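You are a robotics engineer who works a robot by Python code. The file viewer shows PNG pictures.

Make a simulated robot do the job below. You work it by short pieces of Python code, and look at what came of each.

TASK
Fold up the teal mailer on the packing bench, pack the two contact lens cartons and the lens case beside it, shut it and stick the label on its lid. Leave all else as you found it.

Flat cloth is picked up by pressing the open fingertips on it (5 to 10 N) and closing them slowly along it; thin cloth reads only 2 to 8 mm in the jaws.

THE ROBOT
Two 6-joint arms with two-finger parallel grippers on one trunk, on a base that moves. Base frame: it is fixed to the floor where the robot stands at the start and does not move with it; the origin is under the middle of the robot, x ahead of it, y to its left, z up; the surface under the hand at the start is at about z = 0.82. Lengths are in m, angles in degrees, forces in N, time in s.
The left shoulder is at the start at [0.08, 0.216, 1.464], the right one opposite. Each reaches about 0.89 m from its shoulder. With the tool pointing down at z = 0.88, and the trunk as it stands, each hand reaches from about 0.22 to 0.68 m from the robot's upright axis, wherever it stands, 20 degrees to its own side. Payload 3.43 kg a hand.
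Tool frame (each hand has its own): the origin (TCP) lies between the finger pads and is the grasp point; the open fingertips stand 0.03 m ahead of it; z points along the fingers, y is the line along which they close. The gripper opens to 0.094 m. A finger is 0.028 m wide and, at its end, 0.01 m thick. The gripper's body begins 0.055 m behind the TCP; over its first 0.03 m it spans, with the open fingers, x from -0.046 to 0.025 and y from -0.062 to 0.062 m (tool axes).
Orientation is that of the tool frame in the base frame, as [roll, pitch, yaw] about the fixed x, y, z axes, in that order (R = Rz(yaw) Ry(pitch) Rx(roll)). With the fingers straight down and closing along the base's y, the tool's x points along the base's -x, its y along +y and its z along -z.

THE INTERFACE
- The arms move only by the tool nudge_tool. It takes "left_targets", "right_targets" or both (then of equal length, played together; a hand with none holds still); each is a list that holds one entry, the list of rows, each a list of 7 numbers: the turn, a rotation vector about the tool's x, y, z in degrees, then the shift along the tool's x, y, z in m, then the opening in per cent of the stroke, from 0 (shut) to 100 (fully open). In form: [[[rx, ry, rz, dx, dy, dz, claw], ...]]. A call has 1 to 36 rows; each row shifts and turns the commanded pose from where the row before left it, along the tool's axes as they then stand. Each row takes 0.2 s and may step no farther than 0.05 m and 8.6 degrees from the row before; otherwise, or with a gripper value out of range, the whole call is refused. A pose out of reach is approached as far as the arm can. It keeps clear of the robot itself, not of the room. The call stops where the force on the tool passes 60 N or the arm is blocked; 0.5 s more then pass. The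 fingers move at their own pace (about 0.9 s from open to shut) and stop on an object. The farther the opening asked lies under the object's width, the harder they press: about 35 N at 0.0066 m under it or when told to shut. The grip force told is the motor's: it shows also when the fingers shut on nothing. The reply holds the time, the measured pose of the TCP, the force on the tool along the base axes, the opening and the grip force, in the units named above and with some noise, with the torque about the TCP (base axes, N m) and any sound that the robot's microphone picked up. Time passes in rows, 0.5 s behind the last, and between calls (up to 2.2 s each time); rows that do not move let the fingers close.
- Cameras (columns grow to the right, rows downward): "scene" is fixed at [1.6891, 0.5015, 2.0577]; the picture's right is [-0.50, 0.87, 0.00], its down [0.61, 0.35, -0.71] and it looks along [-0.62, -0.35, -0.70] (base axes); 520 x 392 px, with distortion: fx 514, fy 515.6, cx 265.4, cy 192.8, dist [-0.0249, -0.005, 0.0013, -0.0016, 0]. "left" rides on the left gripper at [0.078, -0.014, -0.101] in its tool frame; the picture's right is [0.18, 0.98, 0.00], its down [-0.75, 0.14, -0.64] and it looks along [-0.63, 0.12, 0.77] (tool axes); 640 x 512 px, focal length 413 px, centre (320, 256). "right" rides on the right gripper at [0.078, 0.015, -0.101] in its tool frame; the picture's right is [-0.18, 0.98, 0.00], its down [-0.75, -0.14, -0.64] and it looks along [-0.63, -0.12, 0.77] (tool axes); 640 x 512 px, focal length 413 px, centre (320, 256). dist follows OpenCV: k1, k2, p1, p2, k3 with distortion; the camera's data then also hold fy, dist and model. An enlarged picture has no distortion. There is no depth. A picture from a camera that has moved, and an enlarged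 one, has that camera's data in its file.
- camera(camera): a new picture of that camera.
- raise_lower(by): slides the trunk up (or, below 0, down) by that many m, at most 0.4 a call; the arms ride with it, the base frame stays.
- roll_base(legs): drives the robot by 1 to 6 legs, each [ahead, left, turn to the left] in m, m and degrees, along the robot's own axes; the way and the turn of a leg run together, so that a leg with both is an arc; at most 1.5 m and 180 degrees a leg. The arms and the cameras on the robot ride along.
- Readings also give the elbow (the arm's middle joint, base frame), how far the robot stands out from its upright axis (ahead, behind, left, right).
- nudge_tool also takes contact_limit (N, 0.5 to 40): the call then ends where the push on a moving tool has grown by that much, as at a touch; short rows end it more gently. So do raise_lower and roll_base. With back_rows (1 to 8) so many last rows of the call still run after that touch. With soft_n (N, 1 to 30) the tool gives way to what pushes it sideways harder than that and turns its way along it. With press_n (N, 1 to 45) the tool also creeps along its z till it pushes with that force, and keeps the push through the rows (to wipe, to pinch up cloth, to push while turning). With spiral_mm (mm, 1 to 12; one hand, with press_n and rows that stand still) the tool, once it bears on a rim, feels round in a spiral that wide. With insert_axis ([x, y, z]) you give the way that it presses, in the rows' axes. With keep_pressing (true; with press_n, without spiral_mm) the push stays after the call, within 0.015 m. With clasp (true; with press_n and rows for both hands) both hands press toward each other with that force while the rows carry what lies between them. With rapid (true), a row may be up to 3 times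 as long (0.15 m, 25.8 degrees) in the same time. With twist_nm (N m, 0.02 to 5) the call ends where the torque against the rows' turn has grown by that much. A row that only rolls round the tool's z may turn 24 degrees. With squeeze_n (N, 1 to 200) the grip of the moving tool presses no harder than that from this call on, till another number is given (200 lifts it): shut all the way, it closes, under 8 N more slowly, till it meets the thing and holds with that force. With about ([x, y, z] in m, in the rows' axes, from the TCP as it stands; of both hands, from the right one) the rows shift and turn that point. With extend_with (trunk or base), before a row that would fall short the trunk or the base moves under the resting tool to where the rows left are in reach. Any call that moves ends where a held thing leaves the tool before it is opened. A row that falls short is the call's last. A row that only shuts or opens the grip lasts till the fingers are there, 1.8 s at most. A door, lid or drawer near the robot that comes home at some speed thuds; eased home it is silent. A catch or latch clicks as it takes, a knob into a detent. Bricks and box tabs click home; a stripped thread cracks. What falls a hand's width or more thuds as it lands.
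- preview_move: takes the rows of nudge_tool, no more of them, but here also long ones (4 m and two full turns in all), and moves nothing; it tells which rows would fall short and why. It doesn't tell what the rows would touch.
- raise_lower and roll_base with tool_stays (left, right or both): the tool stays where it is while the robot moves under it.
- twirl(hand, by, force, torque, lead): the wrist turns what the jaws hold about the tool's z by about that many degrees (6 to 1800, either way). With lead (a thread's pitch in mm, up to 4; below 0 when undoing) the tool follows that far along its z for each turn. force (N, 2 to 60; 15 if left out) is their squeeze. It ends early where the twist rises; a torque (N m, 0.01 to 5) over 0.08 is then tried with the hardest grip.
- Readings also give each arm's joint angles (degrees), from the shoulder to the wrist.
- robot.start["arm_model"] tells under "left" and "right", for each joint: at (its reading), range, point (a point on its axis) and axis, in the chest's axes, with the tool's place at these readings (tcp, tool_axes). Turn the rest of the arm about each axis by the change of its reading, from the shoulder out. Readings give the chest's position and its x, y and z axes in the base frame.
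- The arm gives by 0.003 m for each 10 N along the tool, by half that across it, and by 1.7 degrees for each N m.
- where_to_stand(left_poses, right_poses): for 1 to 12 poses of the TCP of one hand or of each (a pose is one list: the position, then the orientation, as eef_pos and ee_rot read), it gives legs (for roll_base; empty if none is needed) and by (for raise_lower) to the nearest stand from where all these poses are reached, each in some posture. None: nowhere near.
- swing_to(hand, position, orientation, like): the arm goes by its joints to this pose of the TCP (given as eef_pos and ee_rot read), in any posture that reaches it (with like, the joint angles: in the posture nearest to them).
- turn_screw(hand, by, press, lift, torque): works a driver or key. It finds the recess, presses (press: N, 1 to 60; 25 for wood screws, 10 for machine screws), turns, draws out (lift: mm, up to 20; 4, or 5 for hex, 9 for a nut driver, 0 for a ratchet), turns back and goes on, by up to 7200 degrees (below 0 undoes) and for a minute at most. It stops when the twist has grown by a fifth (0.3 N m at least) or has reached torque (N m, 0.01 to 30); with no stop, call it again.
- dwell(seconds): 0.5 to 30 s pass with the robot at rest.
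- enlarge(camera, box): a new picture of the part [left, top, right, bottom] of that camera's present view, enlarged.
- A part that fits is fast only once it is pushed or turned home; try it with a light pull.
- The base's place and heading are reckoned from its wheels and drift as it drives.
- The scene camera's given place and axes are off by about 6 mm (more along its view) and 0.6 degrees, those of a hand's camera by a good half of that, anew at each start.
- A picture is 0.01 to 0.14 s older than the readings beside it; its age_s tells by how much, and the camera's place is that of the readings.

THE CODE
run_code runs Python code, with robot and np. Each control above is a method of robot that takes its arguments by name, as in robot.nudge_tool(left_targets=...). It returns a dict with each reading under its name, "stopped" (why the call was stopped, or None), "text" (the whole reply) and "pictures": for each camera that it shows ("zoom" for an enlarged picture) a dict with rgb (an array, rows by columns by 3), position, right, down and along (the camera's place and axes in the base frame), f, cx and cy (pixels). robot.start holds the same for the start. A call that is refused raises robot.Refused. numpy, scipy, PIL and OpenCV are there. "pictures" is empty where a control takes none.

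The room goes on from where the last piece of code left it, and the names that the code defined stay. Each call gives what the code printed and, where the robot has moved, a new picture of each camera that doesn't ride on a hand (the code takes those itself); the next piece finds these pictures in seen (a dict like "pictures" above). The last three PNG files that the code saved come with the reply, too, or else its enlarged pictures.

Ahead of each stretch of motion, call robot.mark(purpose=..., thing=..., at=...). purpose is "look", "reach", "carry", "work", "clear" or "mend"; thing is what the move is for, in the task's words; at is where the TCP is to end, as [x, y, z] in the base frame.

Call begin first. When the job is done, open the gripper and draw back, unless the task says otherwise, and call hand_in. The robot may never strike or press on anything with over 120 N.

Request:
begin()

```text
The code runs in /workdir/runs/start0.
time: 0.0
left_eef_pos: [0.422, 0.1853, 0.9845]
left_ee_rot: [179.9, 0.0, 179.9]
left_wrist_force: [-0.3, -0.8, -1.2]
left_ft_torque: [-0.04, 0.03, 0.0]
left_width: 0.0939
left_finger_force: 0.0
left_joint angles: [-5.0, -0.2, 0.0, 113.1, 0.0, -112.9, 5.0]
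left_elbow: [0.1176, 0.2142, 1.1027]
right_eef_pos: [0.4685, -0.2492, 0.9993]
right_ee_rot: [180.0, 0.0, 179.9]
right_wrist_force: [0.7, -0.5, -0.3]
right_ft_torque: [0.01, -0.02, 0.03]
right_width: 0.0937
right_finger_force: 0.1
right_joint angles: [4.9, 7.8, 0.0, 106.2, 0.0, -114.0, -4.9]
right_elbow: [0.1642, -0.2203, 1.11]
trunk travel left (down, up): [-0.795, 0.045]
robot x, y, heading: [-0.0017, 0.0005, 0.2]
stands out: [0.516, 0.332, 0.307, 0.311]
chest position: [-0.0003, -0.001, 1.4627]
chest axes: [[1.0, 0.0, -0.0002], [0.0, 1.0, 0.0], [0.0002, 0.0, 1.0]]
at 0 s; pictures: scene
```

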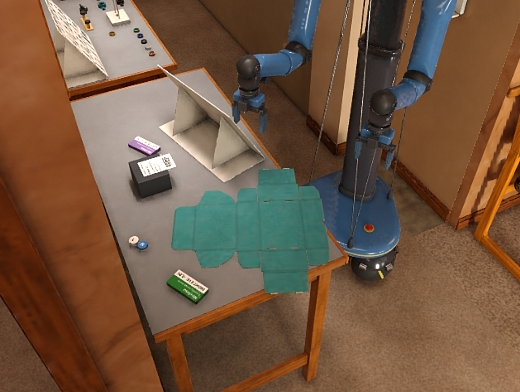

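```python
from PIL import Image
import json
print(robot.start.keys())
print(robot.start['text'])
print(json.dumps(robot.start['arm_model'],default=lambda o:o.tolist() if hasattr(o,'tolist') else str(o)))
def save(p,name,scale=1):
    im=Image.fromarray(np.asarray(p['rgb']).astype(np.uint8))
    if scale!=1: im=im.resize((int(im.width*scale),int(im.height*scale)),Image.LANCZOS)
    im.save(name)
r=robot.enlarge(camera='scene',box=[160,155,340,305]); print(r['text']); z1=r['pictures']['zoom']; save(z1,'z1.png')
print({k:v for k,v in z1.items() if k!='rgb'}, z1['rgb'].shape)
r=robot.camera(camera='left'); L0=r['pictures']['left']; save(L0,'l0.png')
print({k:v for k,v in L0.items() if k!='rgb'})
r=robot.camera(camera='right'); R0=r['pictures']['right']; save(R0,'r0.png')
```

```text
dict_keys(['stopped', 'text', 'time', 'left_eef_pos', 'left_ee_rot', 'left_wrist_force', 'left_ft_torque', 'left_width', 'left_finger_force', 'left_joint angles', 'left_elbow', 'right_eef_pos', 'right_ee_rot', 'right_wrist_force', 'right_ft_torque', 'right_width', 'right_finger_force', 'right_joint angles', 'right_elbow', 'trunk travel left (down, up)', 'robot x, y, heading', 'stands out', 'chest position', 'chest axes', 'pictures', 'arm_model'])
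time: 0.0
left_eef_pos: [0.422, 0.1853, 0.9845]
left_ee_rot: [179.9, 0.0, 179.9]
left_wrist_force: [-0.3, -0.8, -1.2]
left_ft_torque: [-0.04, 0.03, 0.0]
left_width: 0.0939
left_finger_force: 0.0
left_joint angles: [-5.0, -0.2, 0.0, 113.1, 0.0, -112.9, 5.0]
left_elbow: [0.1176, 0.2142, 1.1027]
right_eef_pos: [0.4685, -0.2492, 0.9993]
right_ee_rot: [180.0, 0.0, 179.9]
right_wrist_force: [0.7, -0.5, -0.3]
right_ft_torque: [0.01, -0.02, 0.03]
right_width: 0.0937
right_finger_force: 0.1
right_joint angles: [4.9, 7.8, 0.0, 106.2, 0.0, -114.0, -4.9]
right_elbow: [0.1642, -0.2203, 1.11]
trunk travel left (down, up): [-0.795, 0.045]
robot x, y, heading: [-0.0017, 0.0005, 0.2]
stands out: [0.516, 0.332, 0.307, 0.311]
chest position: [-0.0003, -0.001, 1.4627]
chest axes: [[1.0, 0.0, -0.0002], [0.0, 1.0, 0.0], [0.0002, 0.0, 1.0]]
{"left": {"at": [-4.97, -0.18, 0.0, 113.07, 0.0, -112.88, 4.97], "range": [[-107.0, 107.0], [-66.0, 124.0], [0.0, 0.0], [2.0, 147.0], [-164.0, 164.0], [-115.0, 115.0], [-172.0, 172.0]], "point": [[0.0797, 0.2156, 0.1021], [0.0797, 0.2156, 0.0002], [0.0794, 0.2157, -0.1085], [0.1155, 0.2125, -0.3623], [0.2231, 0.2032, -0.3569], [0.4213, 0.186, -0.2729], [0.4213, 0.186, -0.3429]], "axis": [[-0.0002, 0.0, 1.0], [-0.0866, -0.9962, 0.0], [0.0, 0.0, 0.0], [-0.0866, -0.9962, 0.0], [-0.9177, 0.0798, -0.3891], [-0.0866, -0.9962, 0.0], [-0.0002, 0.0, 1.0]], "slides": [false, false, false, false, false, false, false], "tcp": [0.4214, 0.186, -0.4779], "tool_axes": [[-1.0, 0.0, -0.0002], [0.0, 1.0, 0.0], [0.0002, 0.0, -1.0]]}, "right": {"at": [4.93, 7.79, 0.0, 106.19, 0.0, -113.98, -4.93], "range": [[-107.0, 107.0], [-66.0, 124.0], [0.0, 0.0], [2.0, 147.0], [-164.0, 164.0], [-115.0, 115.0], [-172.0, 172.0]], "point": [[0.0797, -0.2156, 0.1021], [0.0797, -0.2156, 0.0002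], [0.0944, -0.2169, -0.1075], [0.1653, -0.223, -0.3538], [0.2728, -0.2323, -0.3463], [0.4693, -0.2492, -0.2585], [0.4693, -0.2492, -0.3285]], "axis": [[0.0002, 0.0, -1.0], [-0.086, -0.9963, 0.0], [0.0, 0.0, 0.0], [-0.086, -0.9963, 0.0], [0.9102, -0.0786, 0.4066], [-0.086, -0.9963, 0.0], [0.0001, -0.0001, -1.0]], "slides": [false, false, false, false, false, false, false], "tcp": [0.4694, -0.2492, -0.4635], "tool_axes": [[-1.0, 0.0001, -0.0001], [0.0001, 1.0, -0.0001], [0.0001, -0.0001, -1.0]]}}
2.62 times; it has an f, cx and cy of its own
{'position': array([1.6891, 0.5015, 2.0577]), 'right': array([-0.4957,  0.8685,  0.    ]), 'down': array([ 0.6105,  0.3484, -0.7113]), 'along': array([-0.6178, -0.3526, -0.7029]), 'f': 1344.5, 'cx': 299.9, 'cy': 98.7, 'age_s': 0.041} (392, 520, 3)
{'position': array([0.3446, 0.1703, 1.0855]), 'right': array([-1.833e-01,  9.830e-01,  1.000e-04]), 'down': array([0.7539, 0.1405, 0.6419]), 'along': array([ 0.6309,  0.1177, -0.7668]), 'f': 413.4, 'cx': 320.0, 'cy': 256.0, 'age_s': 0.049}
at 0 s; pictures: z1.png, l0.png, r0.png
```

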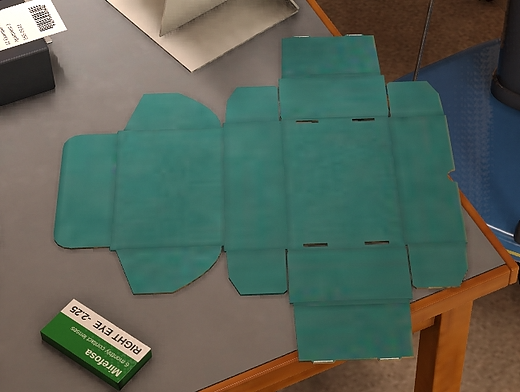

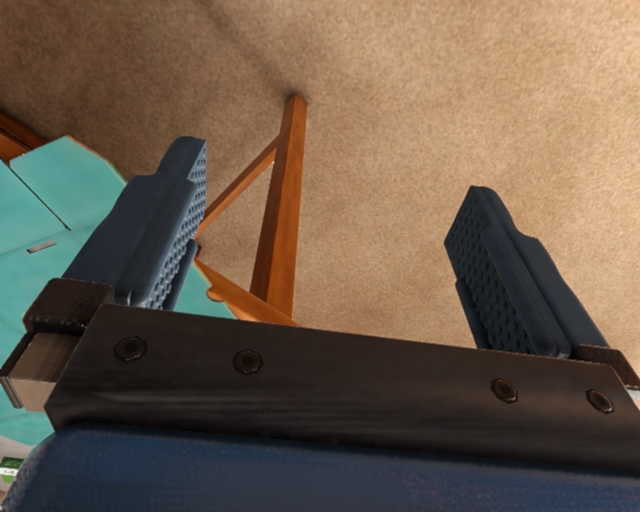

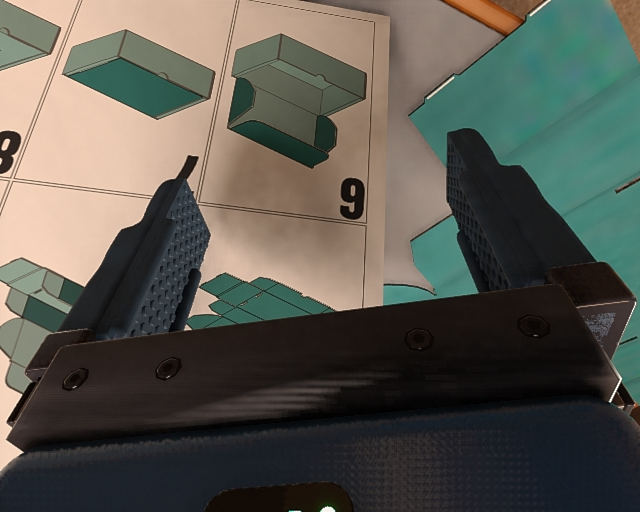

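```python
S0=robot.camera(camera='scene')['pictures']['scene']; save(S0,'s0.png',2.5)
r=robot.enlarge(camera='scene',box=[110,50,280,200]); z2=r['pictures']['zoom']; save(z2,'z2.png',2)
r=robot.enlarge(camera='scene',box=[110,215,230,320]); z3=r['pictures']['zoom']; save(z3,'z3.png',2)
print({k:v for k,v in S0.items() if k!='rgb'})
```

```text
{'position': array([1.6891, 0.5015, 2.0577]), 'right': array([-0.4957,  0.8685,  0.    ]), 'down': array([ 0.6105,  0.3484, -0.7113]), 'along': array([-0.6178, -0.3526, -0.7029]), 'f': 514.0, 'cx': 265.4, 'cy': 192.8, 'fy': 515.6, 'dist': array([-0.0249, -0.005 ,  0.0013, -0.0016,  0.    ]), 'model': 'radial', 'age_s': 0.041}
at 0 s; pictures: s0.png, z2.png, z3.png
```

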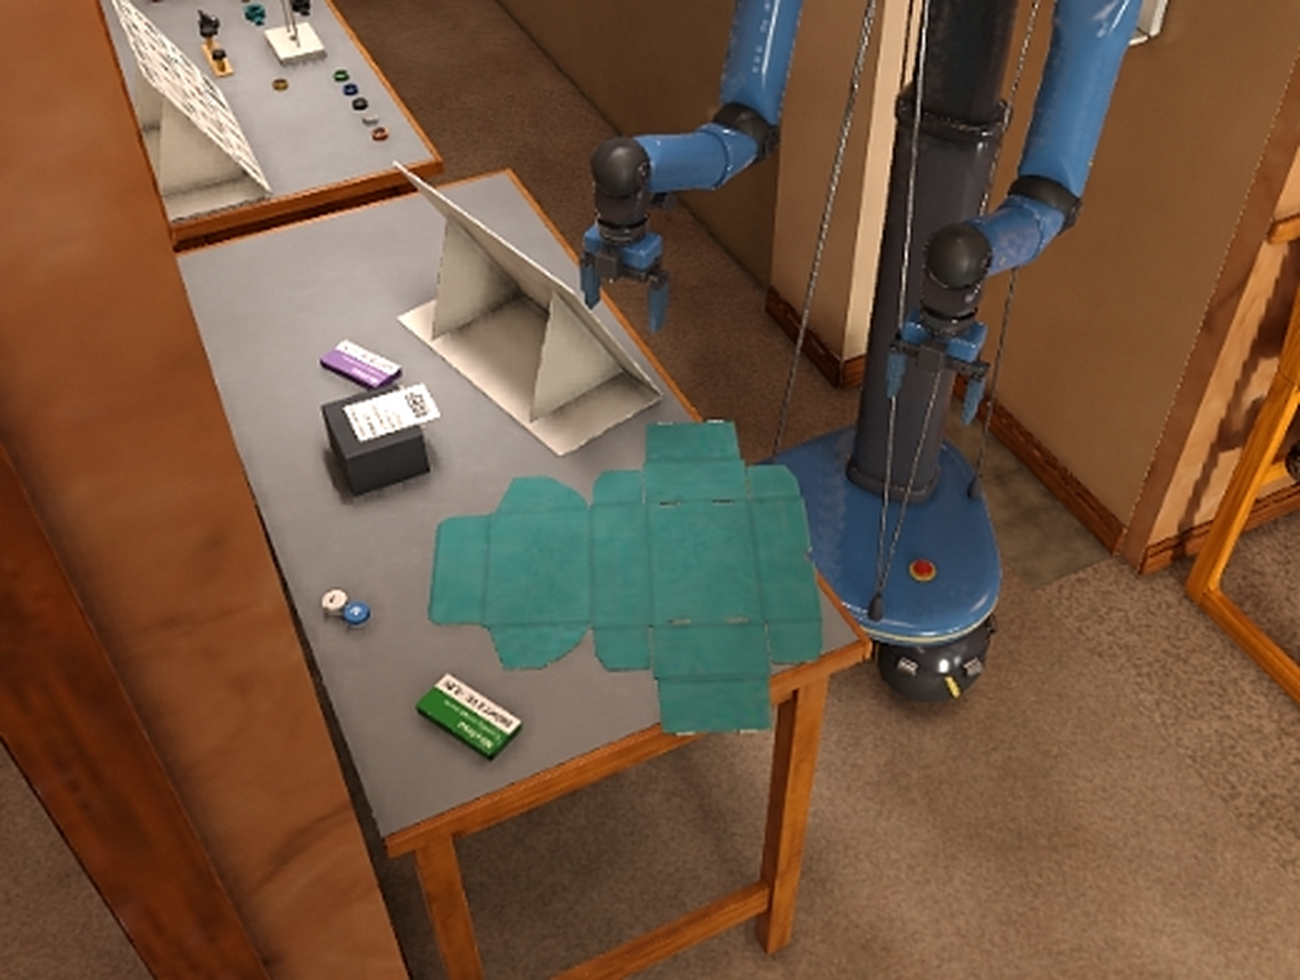

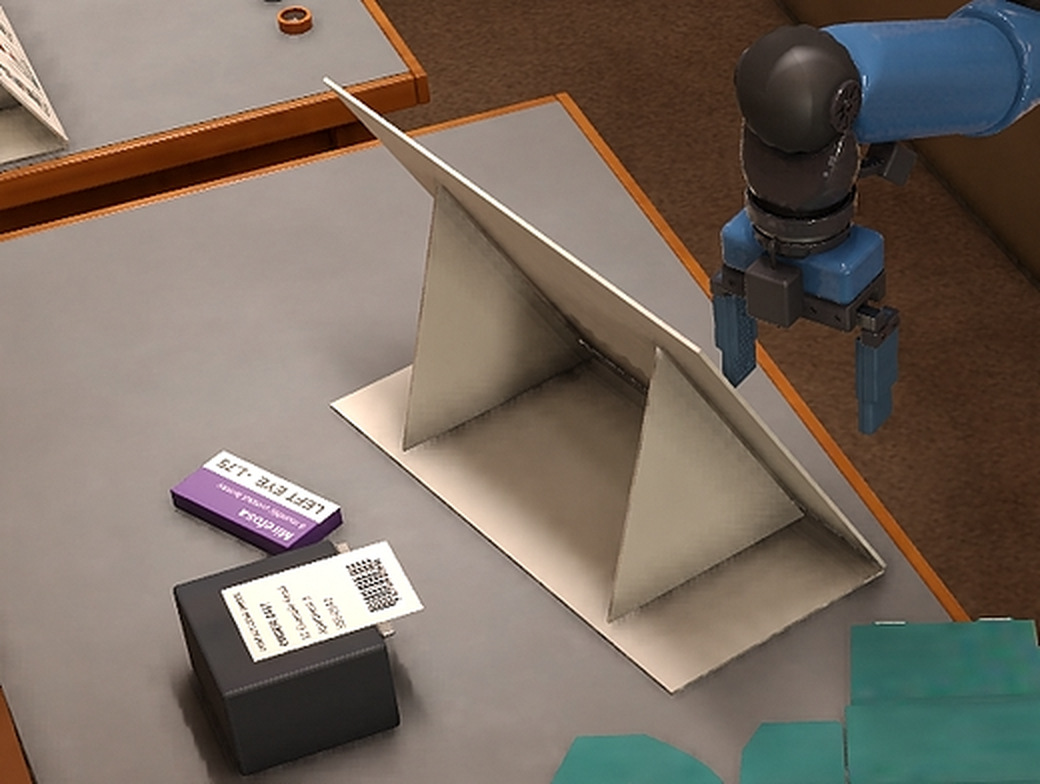

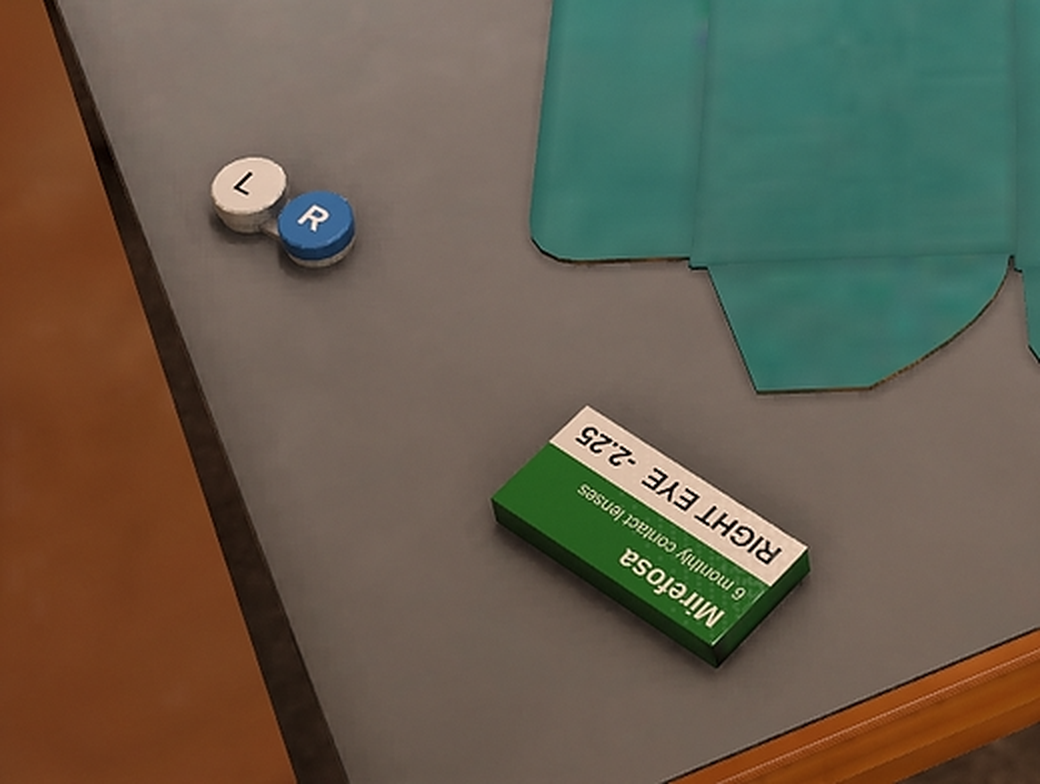

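```python
import cv2
from PIL import ImageDraw
def proj(p,P):
    P=np.asarray(P,float); d=P-p['position']
    x=d@p['right']; y=d@p['down']; z=d@p['along']
    a=x/z; b=y/z
    if 'dist' in p:
        k1,k2,p1,p2,k3=p['dist']; r2=a*a+b*b
        g=1+k1*r2+k2*r2**2+k3*r2**3
        a,b=a*g+2*p1*a*b+p2*(r2+2*a*a), b*g+p1*(r2+2*b*b)+2*p2*a*b
    return np.stack([p['cx']+p['f']*a,p['cy']+p.get('fy',p['f'])*b],-1)
def ray(p,u,v):
    a=(u-p['cx'])/p['f']; b=(v-p['cy'])/p.get('fy',p['f'])
    if 'dist' in p:
        K=np.array([[p['f'],0,p['cx']],[0,p['fy'],p['cy']],[0,0,1]])
        a,b=cv2.undistortPoints(np.array([[[u,v]]],float),K,np.array(p['dist']))[0,0]
    d=p['along']+a*p['right']+b*p['down']; return d/np.linalg.norm(d)
def hit(p,u,v,z):
    d=ray(p,u,v); t=(z-p['position'][2])/d[2]; return p['position']+t*d
def tiles(box,w=130,h=98,cam='scene'):
    out=[]
    xs=np.linspace(box[0],box[2]-w,max(1,int(np.ceil((box[2]-box[0]-w)/(w-6)))+1))
    ys=np.linspace(box[1],box[3]-h,max(1,int(np.ceil((box[3]-box[1]-h)/(h-6)))+1))
    for x in xs:
        for y in ys:
            out.append(robot.enlarge(camera=cam,box=[int(x),int(y),int(x)+w,int(y)+h])['pictures']['zoom'])
    return out
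def topview(pics,x0,x1,y0,y1,z,res=0.0008,grid=0.05,name=None):
    # picture: up = +x, left = +y
    xs=np.arange(x1,x0,-res); ys=np.arange(y1,y0,-res)
    X,Y=np.meshgrid(xs,ys,indexing='ij'); P=np.stack([X,Y,np.full_like(X,z)],-1)
    out=np.zeros(X.shape+(3,),np.uint8)
    for p in pics:
        uv=proj(p,P).astype(np.float32); H,W=p['rgb'].shape[:2]
        ok=(uv[...,0]>1)&(uv[...,0]<W-2)&(uv[...,1]>1)&(uv[...,1]<H-2)&(((P-p['position'])@p['along'])>0)
        im=cv2.remap(np.asarray(p['rgb']).astype(np.uint8),uv[...,0],uv[...,1],cv2.INTER_CUBIC)
        out[ok]=im[ok]
    im=Image.fromarray(out); d=ImageDraw.Draw(im,'RGBA')
    if grid:
        for x in np.arange(np.ceil(x0/grid)*grid,x1,grid):
            r=(x1-x)/res; d.line([(0,r),(im.width,r)],fill=(255,255,0,70)); d.text((2,r),'%.2f'%x,fill=(255,255,0,255))
        for y in np.arange(np.ceil(y0/grid)*grid,y1,grid):
            c=(y1-y)/res; d.line([(c,0),(c,im.height)],fill=(255,255,0,70)); d.text((c+2,2),'%.2f'%y,fill=(255,255,0,255))
    if name: im.save(name)
    return im
T0=tiles([110,110,360,340])
print(len(T0))
topview([S0]+T0,0.2,1.05,-0.75,0.35,0.82,res=0.0008,name='top.png')
```

```text
6
at 0 s; pictures: top.png
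```

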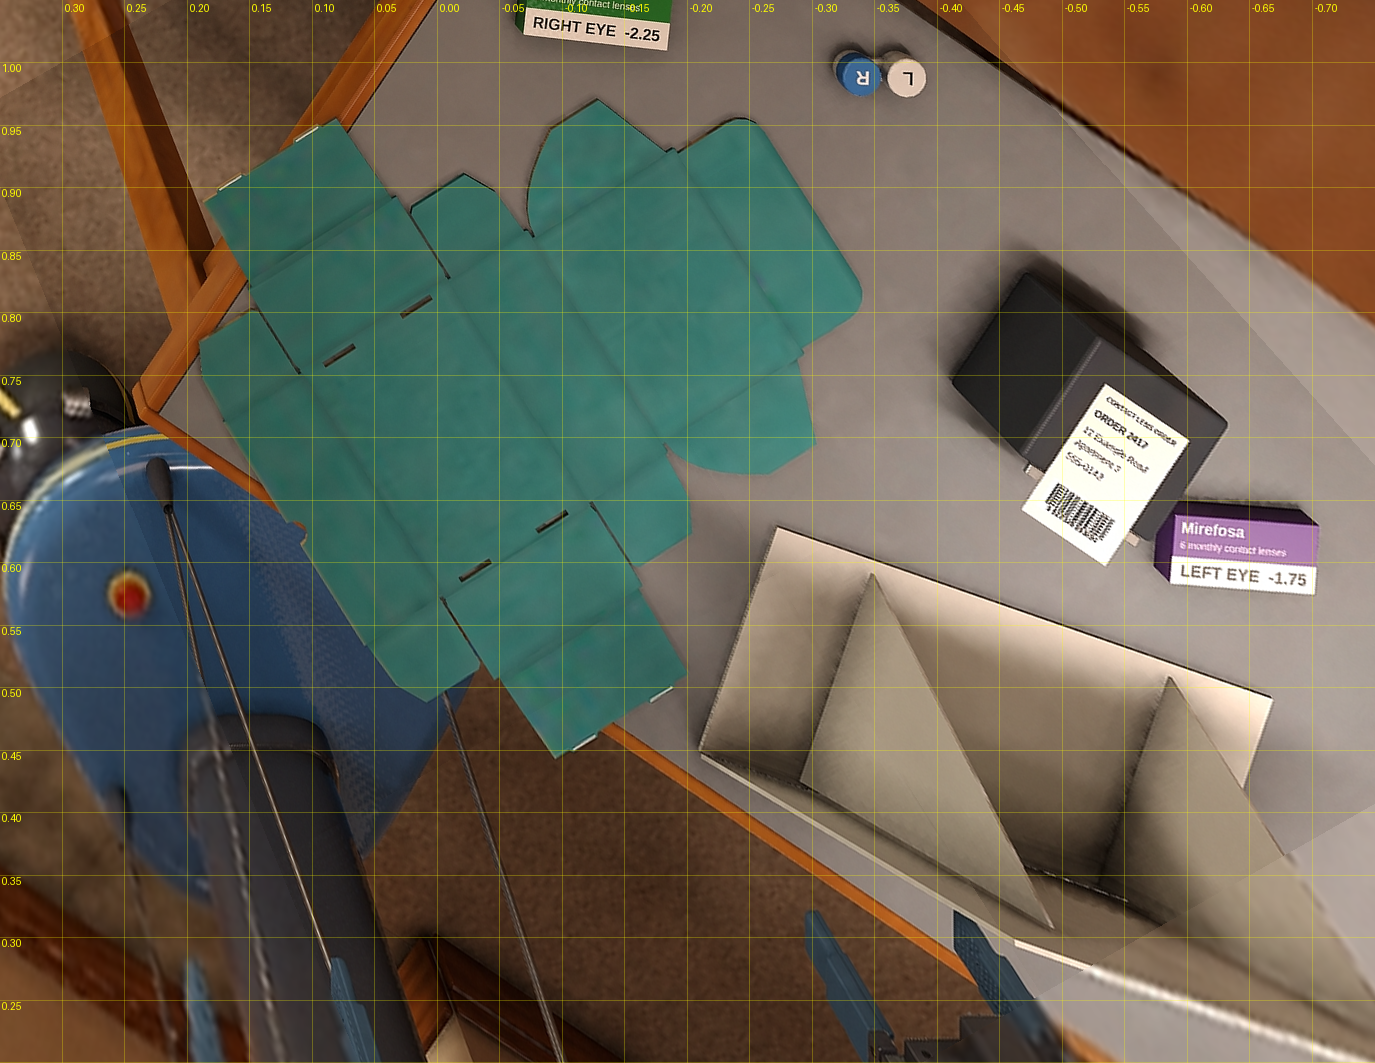

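```python
def saver(p,name,scale=1):
    im=Image.fromarray(np.asarray(p['rgb']).astype(np.uint8)[::-1,::-1])
    if scale!=1: im=im.resize((int(im.width*scale),int(im.height*scale)),Image.LANCZOS)
    im.save(name)
saver(R0,'r0.png',2)
r=robot.enlarge(camera='right',box=[0,0,400,340]); saver(r['pictures']['zoom'],'r1.png',1.8)
topview([S0]+T0,0.0,1.5,-1.2,0.6,0.82,res=0.0014,grid=0.1,name='top.png')
```

```text
at 0 s; pictures: r0.png, r1.png, top.png
```

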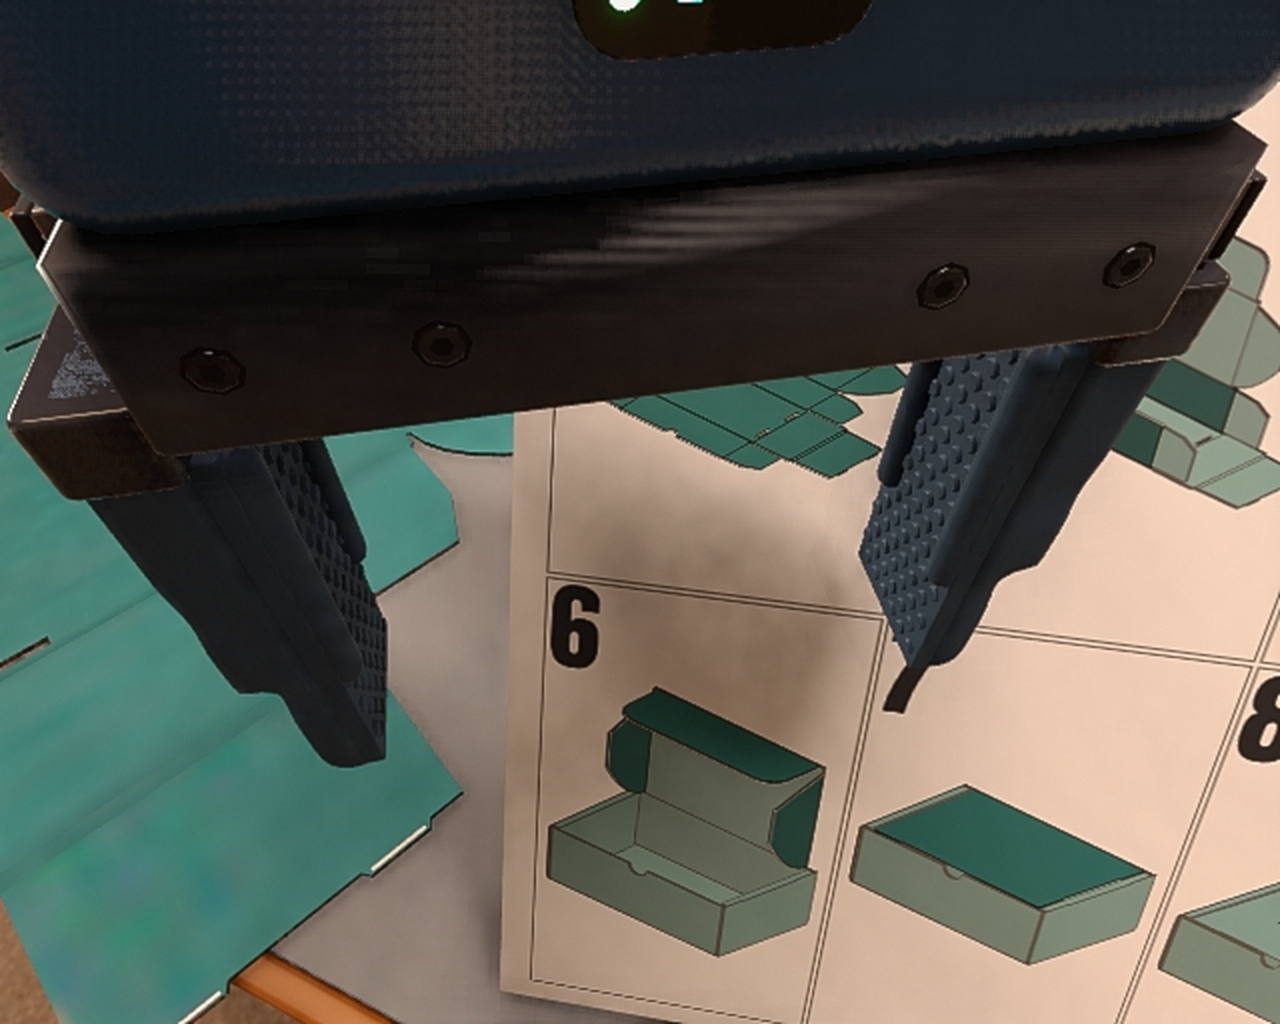

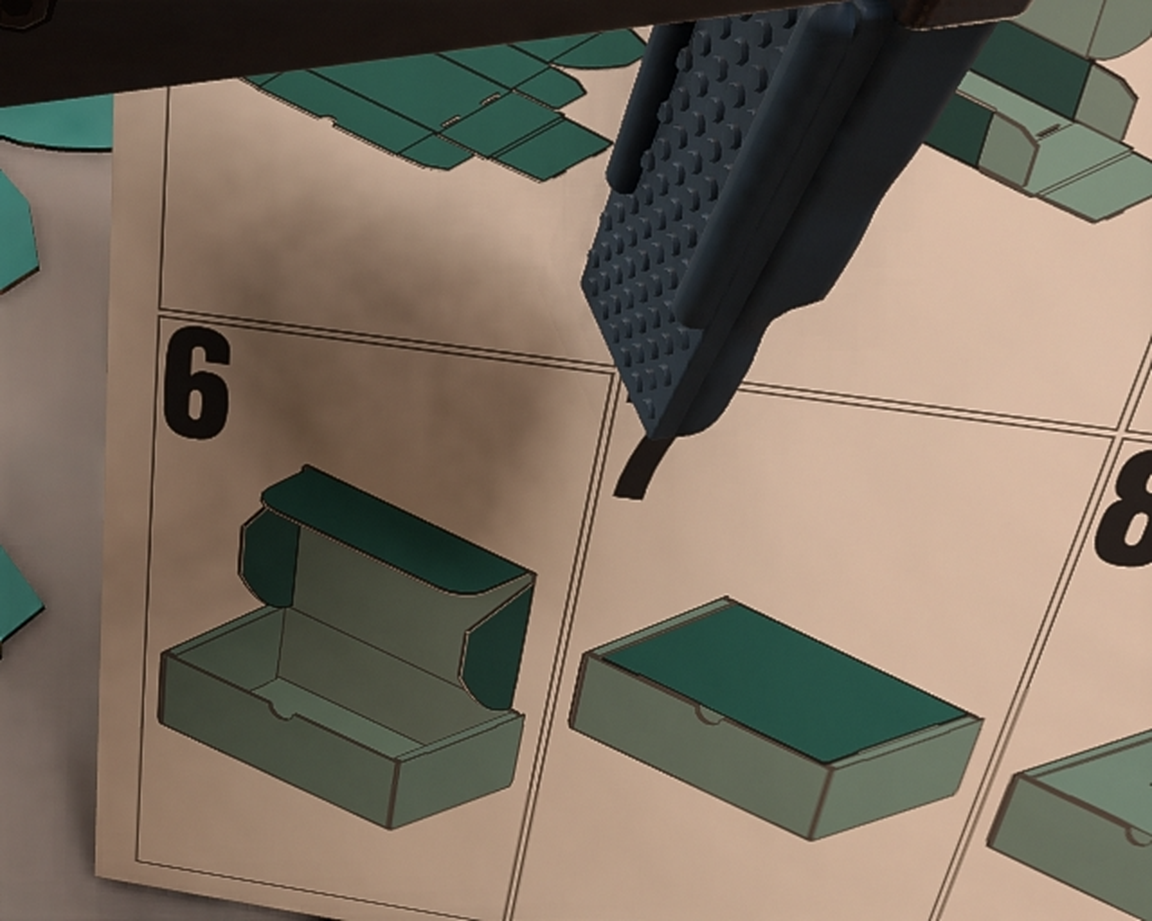

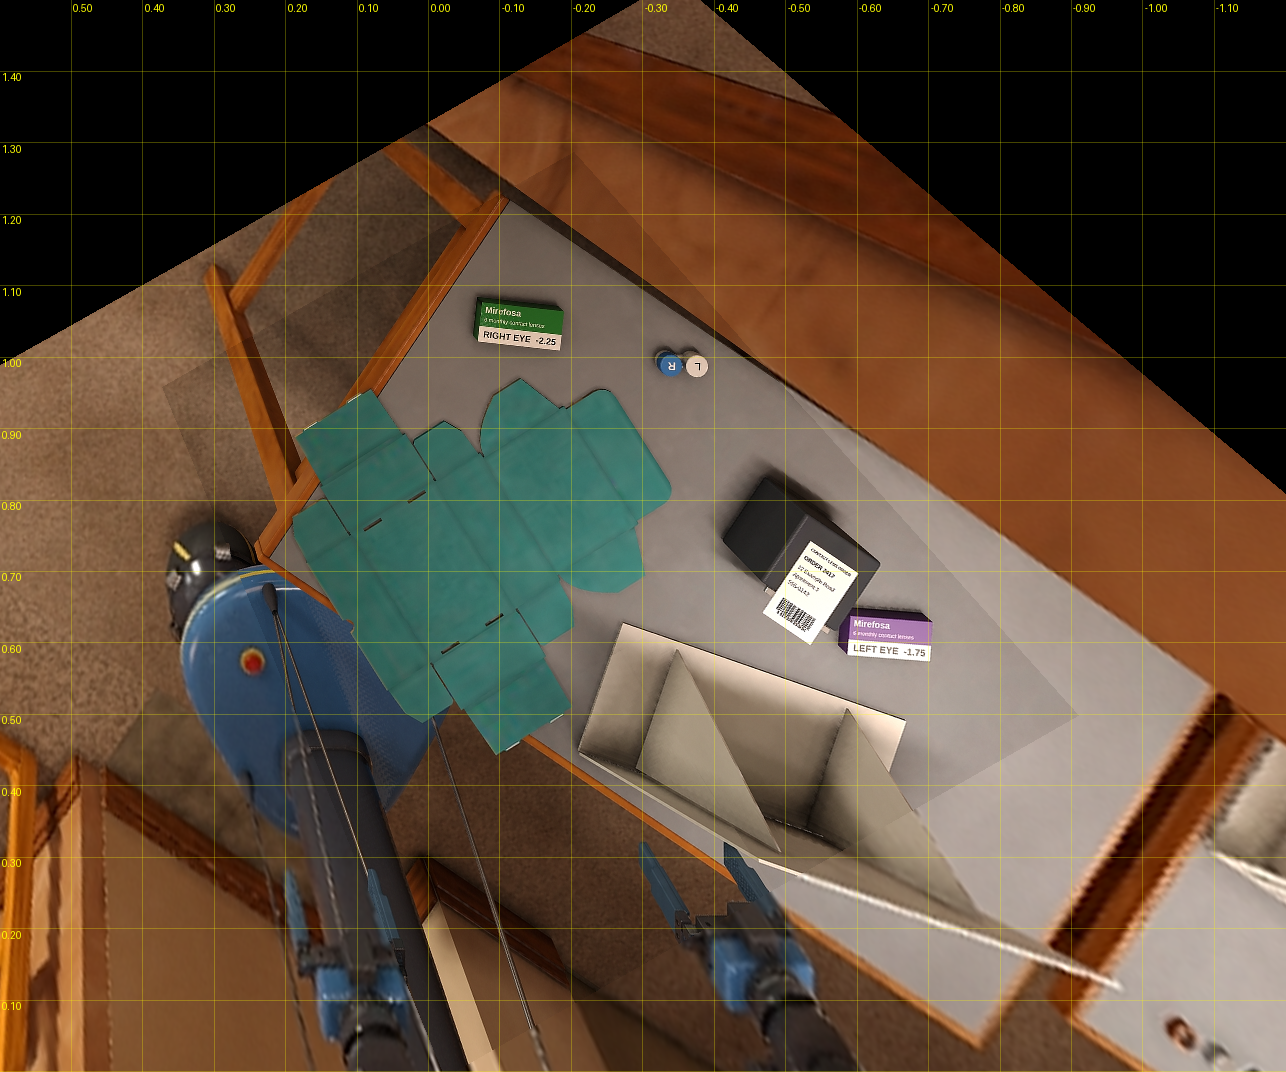

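```python
T1=tiles([165,160,335,300],w=87,h=65)
print(len(T1))
def frameview(pics,O,ang,u0,u1,v0,v1,z,res=0.0004,grid=0.02,name=None,alpha=50):
    # v = direction ang (deg), u = to the right of it; picture up=+v
    ev=np.array([np.cos(np.radians(ang)),np.sin(np.radians(ang)),0]); eu=np.array([ev[1],-ev[0],0])
    vs=np.arange(v1,v0,-res); us=np.arange(u0,u1,res)
    V,U=np.meshgrid(vs,us,indexing='ij'); P=np.array([O[0],O[1],z])+U[...,None]*eu+V[...,None]*ev
    out=np.zeros(V.shape+(3,),np.uint8)
    for p in pics:
        uv=proj(p,P).astype(np.float32); H,W=p['rgb'].shape[:2]
        ok=(uv[...,0]>1)&(uv[...,0]<W-2)&(uv[...,1]>1)&(uv[...,1]<H-2)&(((P-p['position'])@p['along'])>0)
        im=cv2.remap(np.asarray(p['rgb']).astype(np.uint8),uv[...,0],uv[...,1],cv2.INTER_CUBIC)
        out[ok]=im[ok]
    im=Image.fromarray(out); d=ImageDraw.Draw(im,'RGBA')
    if grid:
        for v in np.arange(np.ceil(v0/grid)*grid,v1,grid):
            r=(v1-v)/res; d.line([(0,r),(im.width,r)],fill=(255,255,0,alpha)); d.text((2,r),'%.0f'%(v*1000),fill=(255,255,0,255))
        for u in np.arange(np.ceil(u0/grid)*grid,u1,grid):
            c=(u-u0)/res; d.line([(c,0),(c,im.height)],fill=(255,255,0,alpha)); d.text((c+2,2),'%.0f'%(u*1000),fill=(255,255,0,255))
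    if name: im.save(name)
    return im
frameview([S0]+T0+T1,[0.700,-0.003],-58.5,-0.28,0.28,-0.17,0.36,0.82,name='f.png',alpha=35)
```

```text
9
at 0 s; pictures: f.png
```

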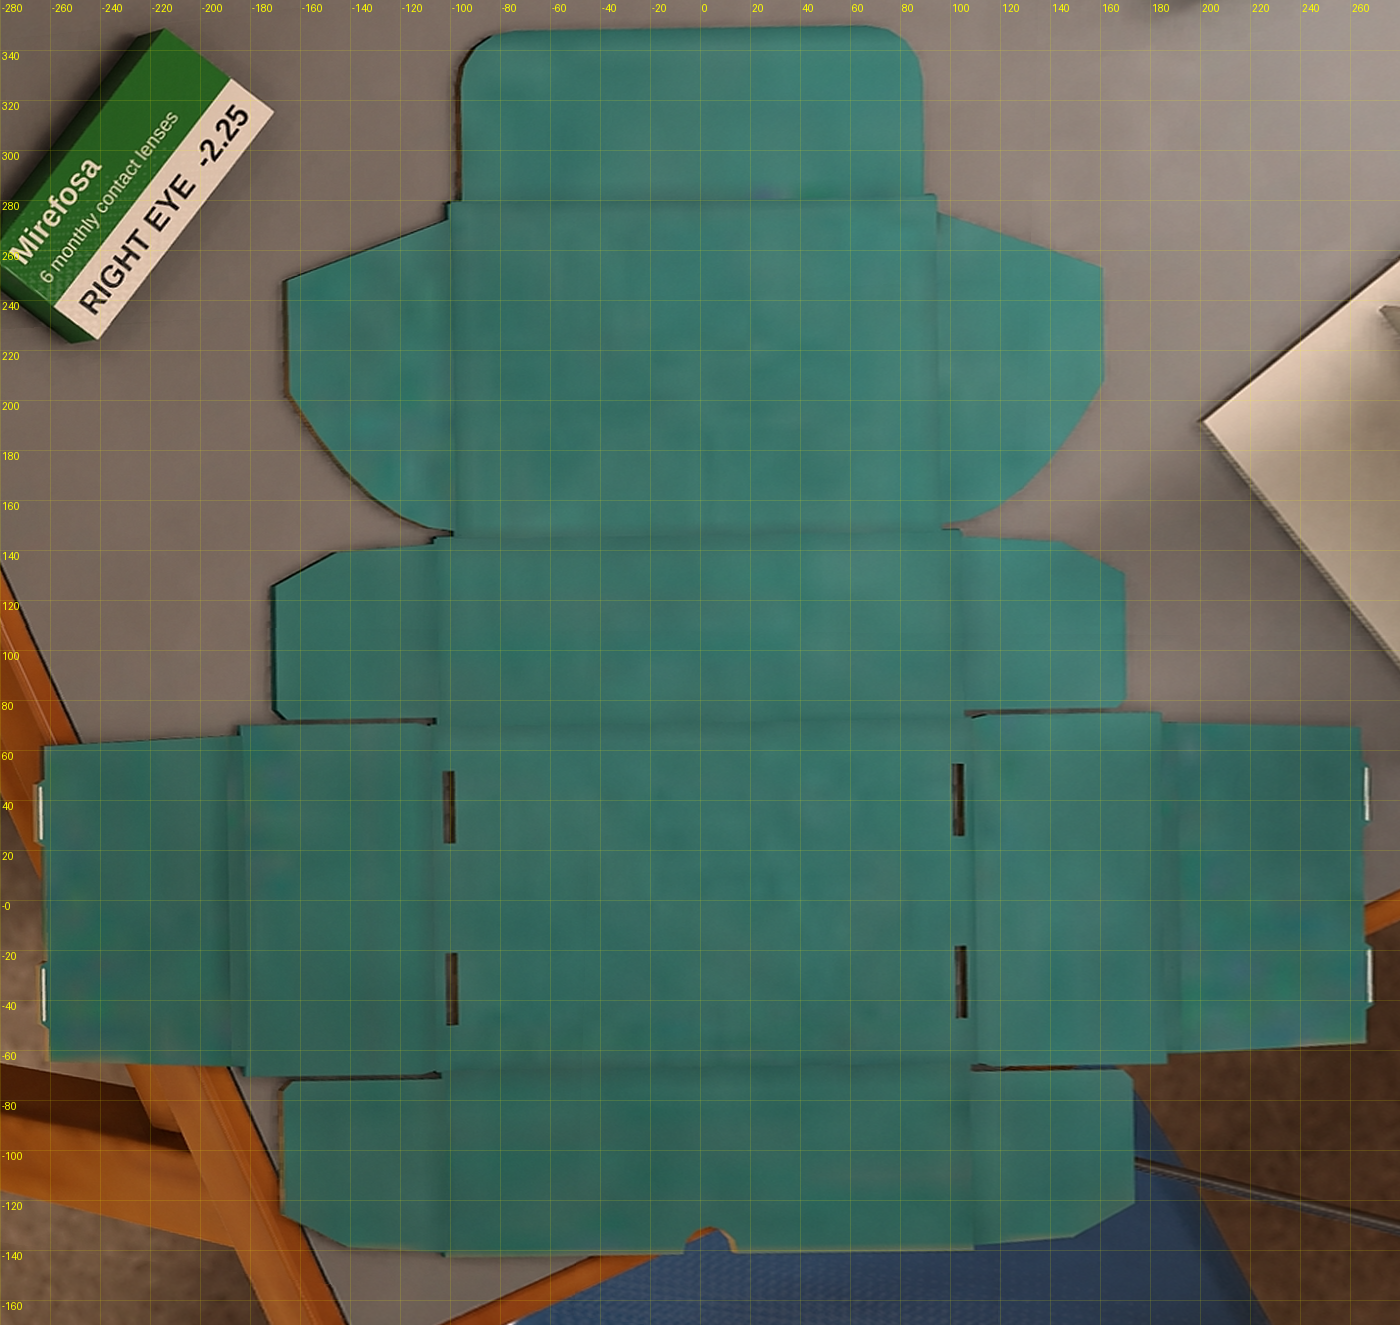

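```python
T2=tiles([260,100,520,392],w=174,h=131)
topview([S0]+T2,-1.0,1.3,-1.0,1.2,0.0,res=0.002,grid=0.1,name='floor.png')
r=robot.enlarge(camera='scene',box=[290,150,430,300]); save(r['pictures']['zoom'],'z2.png',2)
```

```text
at 0 s; pictures: floor.png, z2.png
```

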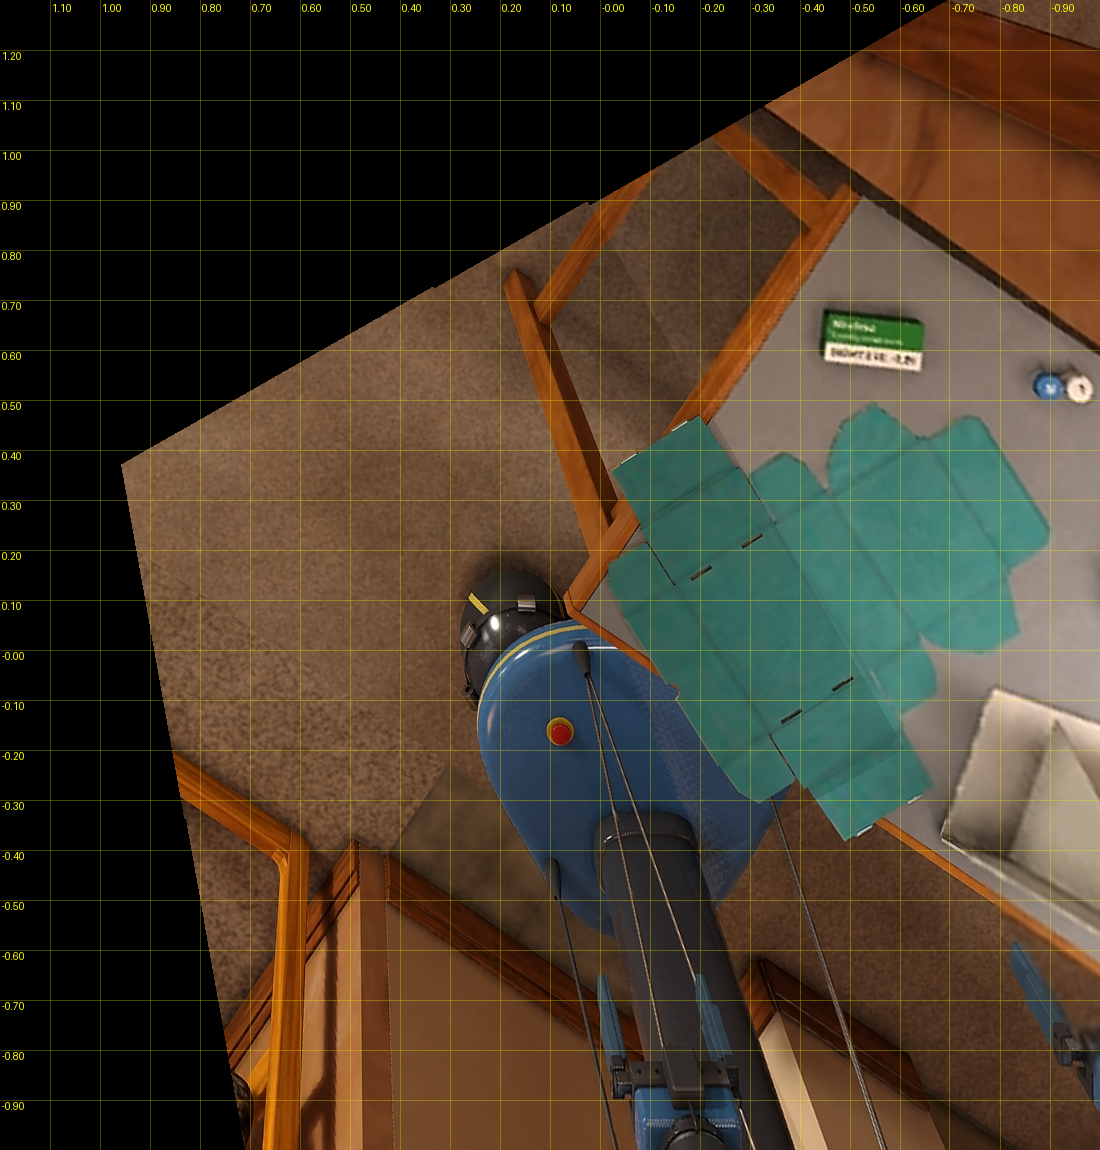

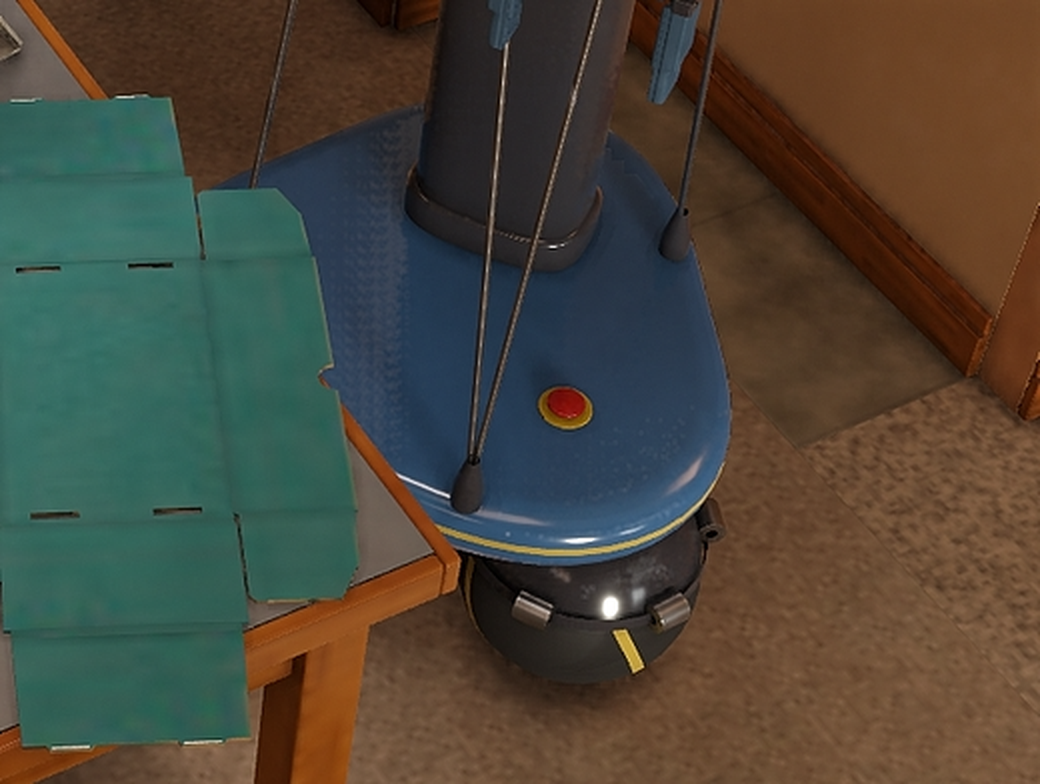

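```python
frameview([R0],[0.700,-0.003],-57.7,0.0,0.36,-0.10,0.22,0.82,name='fr.png',alpha=35)
frameview([L0],[0.700,-0.003],-57.7,-0.26,0.22,-0.22,0.1,0.82,name='fl.png',alpha=35)
a=robot.enlarge(camera='scene',box=[205,45,305,140])['pictures']['zoom']; b=robot.enlarge(camera='scene',box=[335,80,435,175])['pictures']['zoom']
Image.fromarray(np.hstack([a['rgb'],b['rgb']]).astype(np.uint8)).resize((1560,588),Image.LANCZOS).save('hands.png')
```

```text
at 0 s; pictures: fr.png, fl.png, hands.png
```

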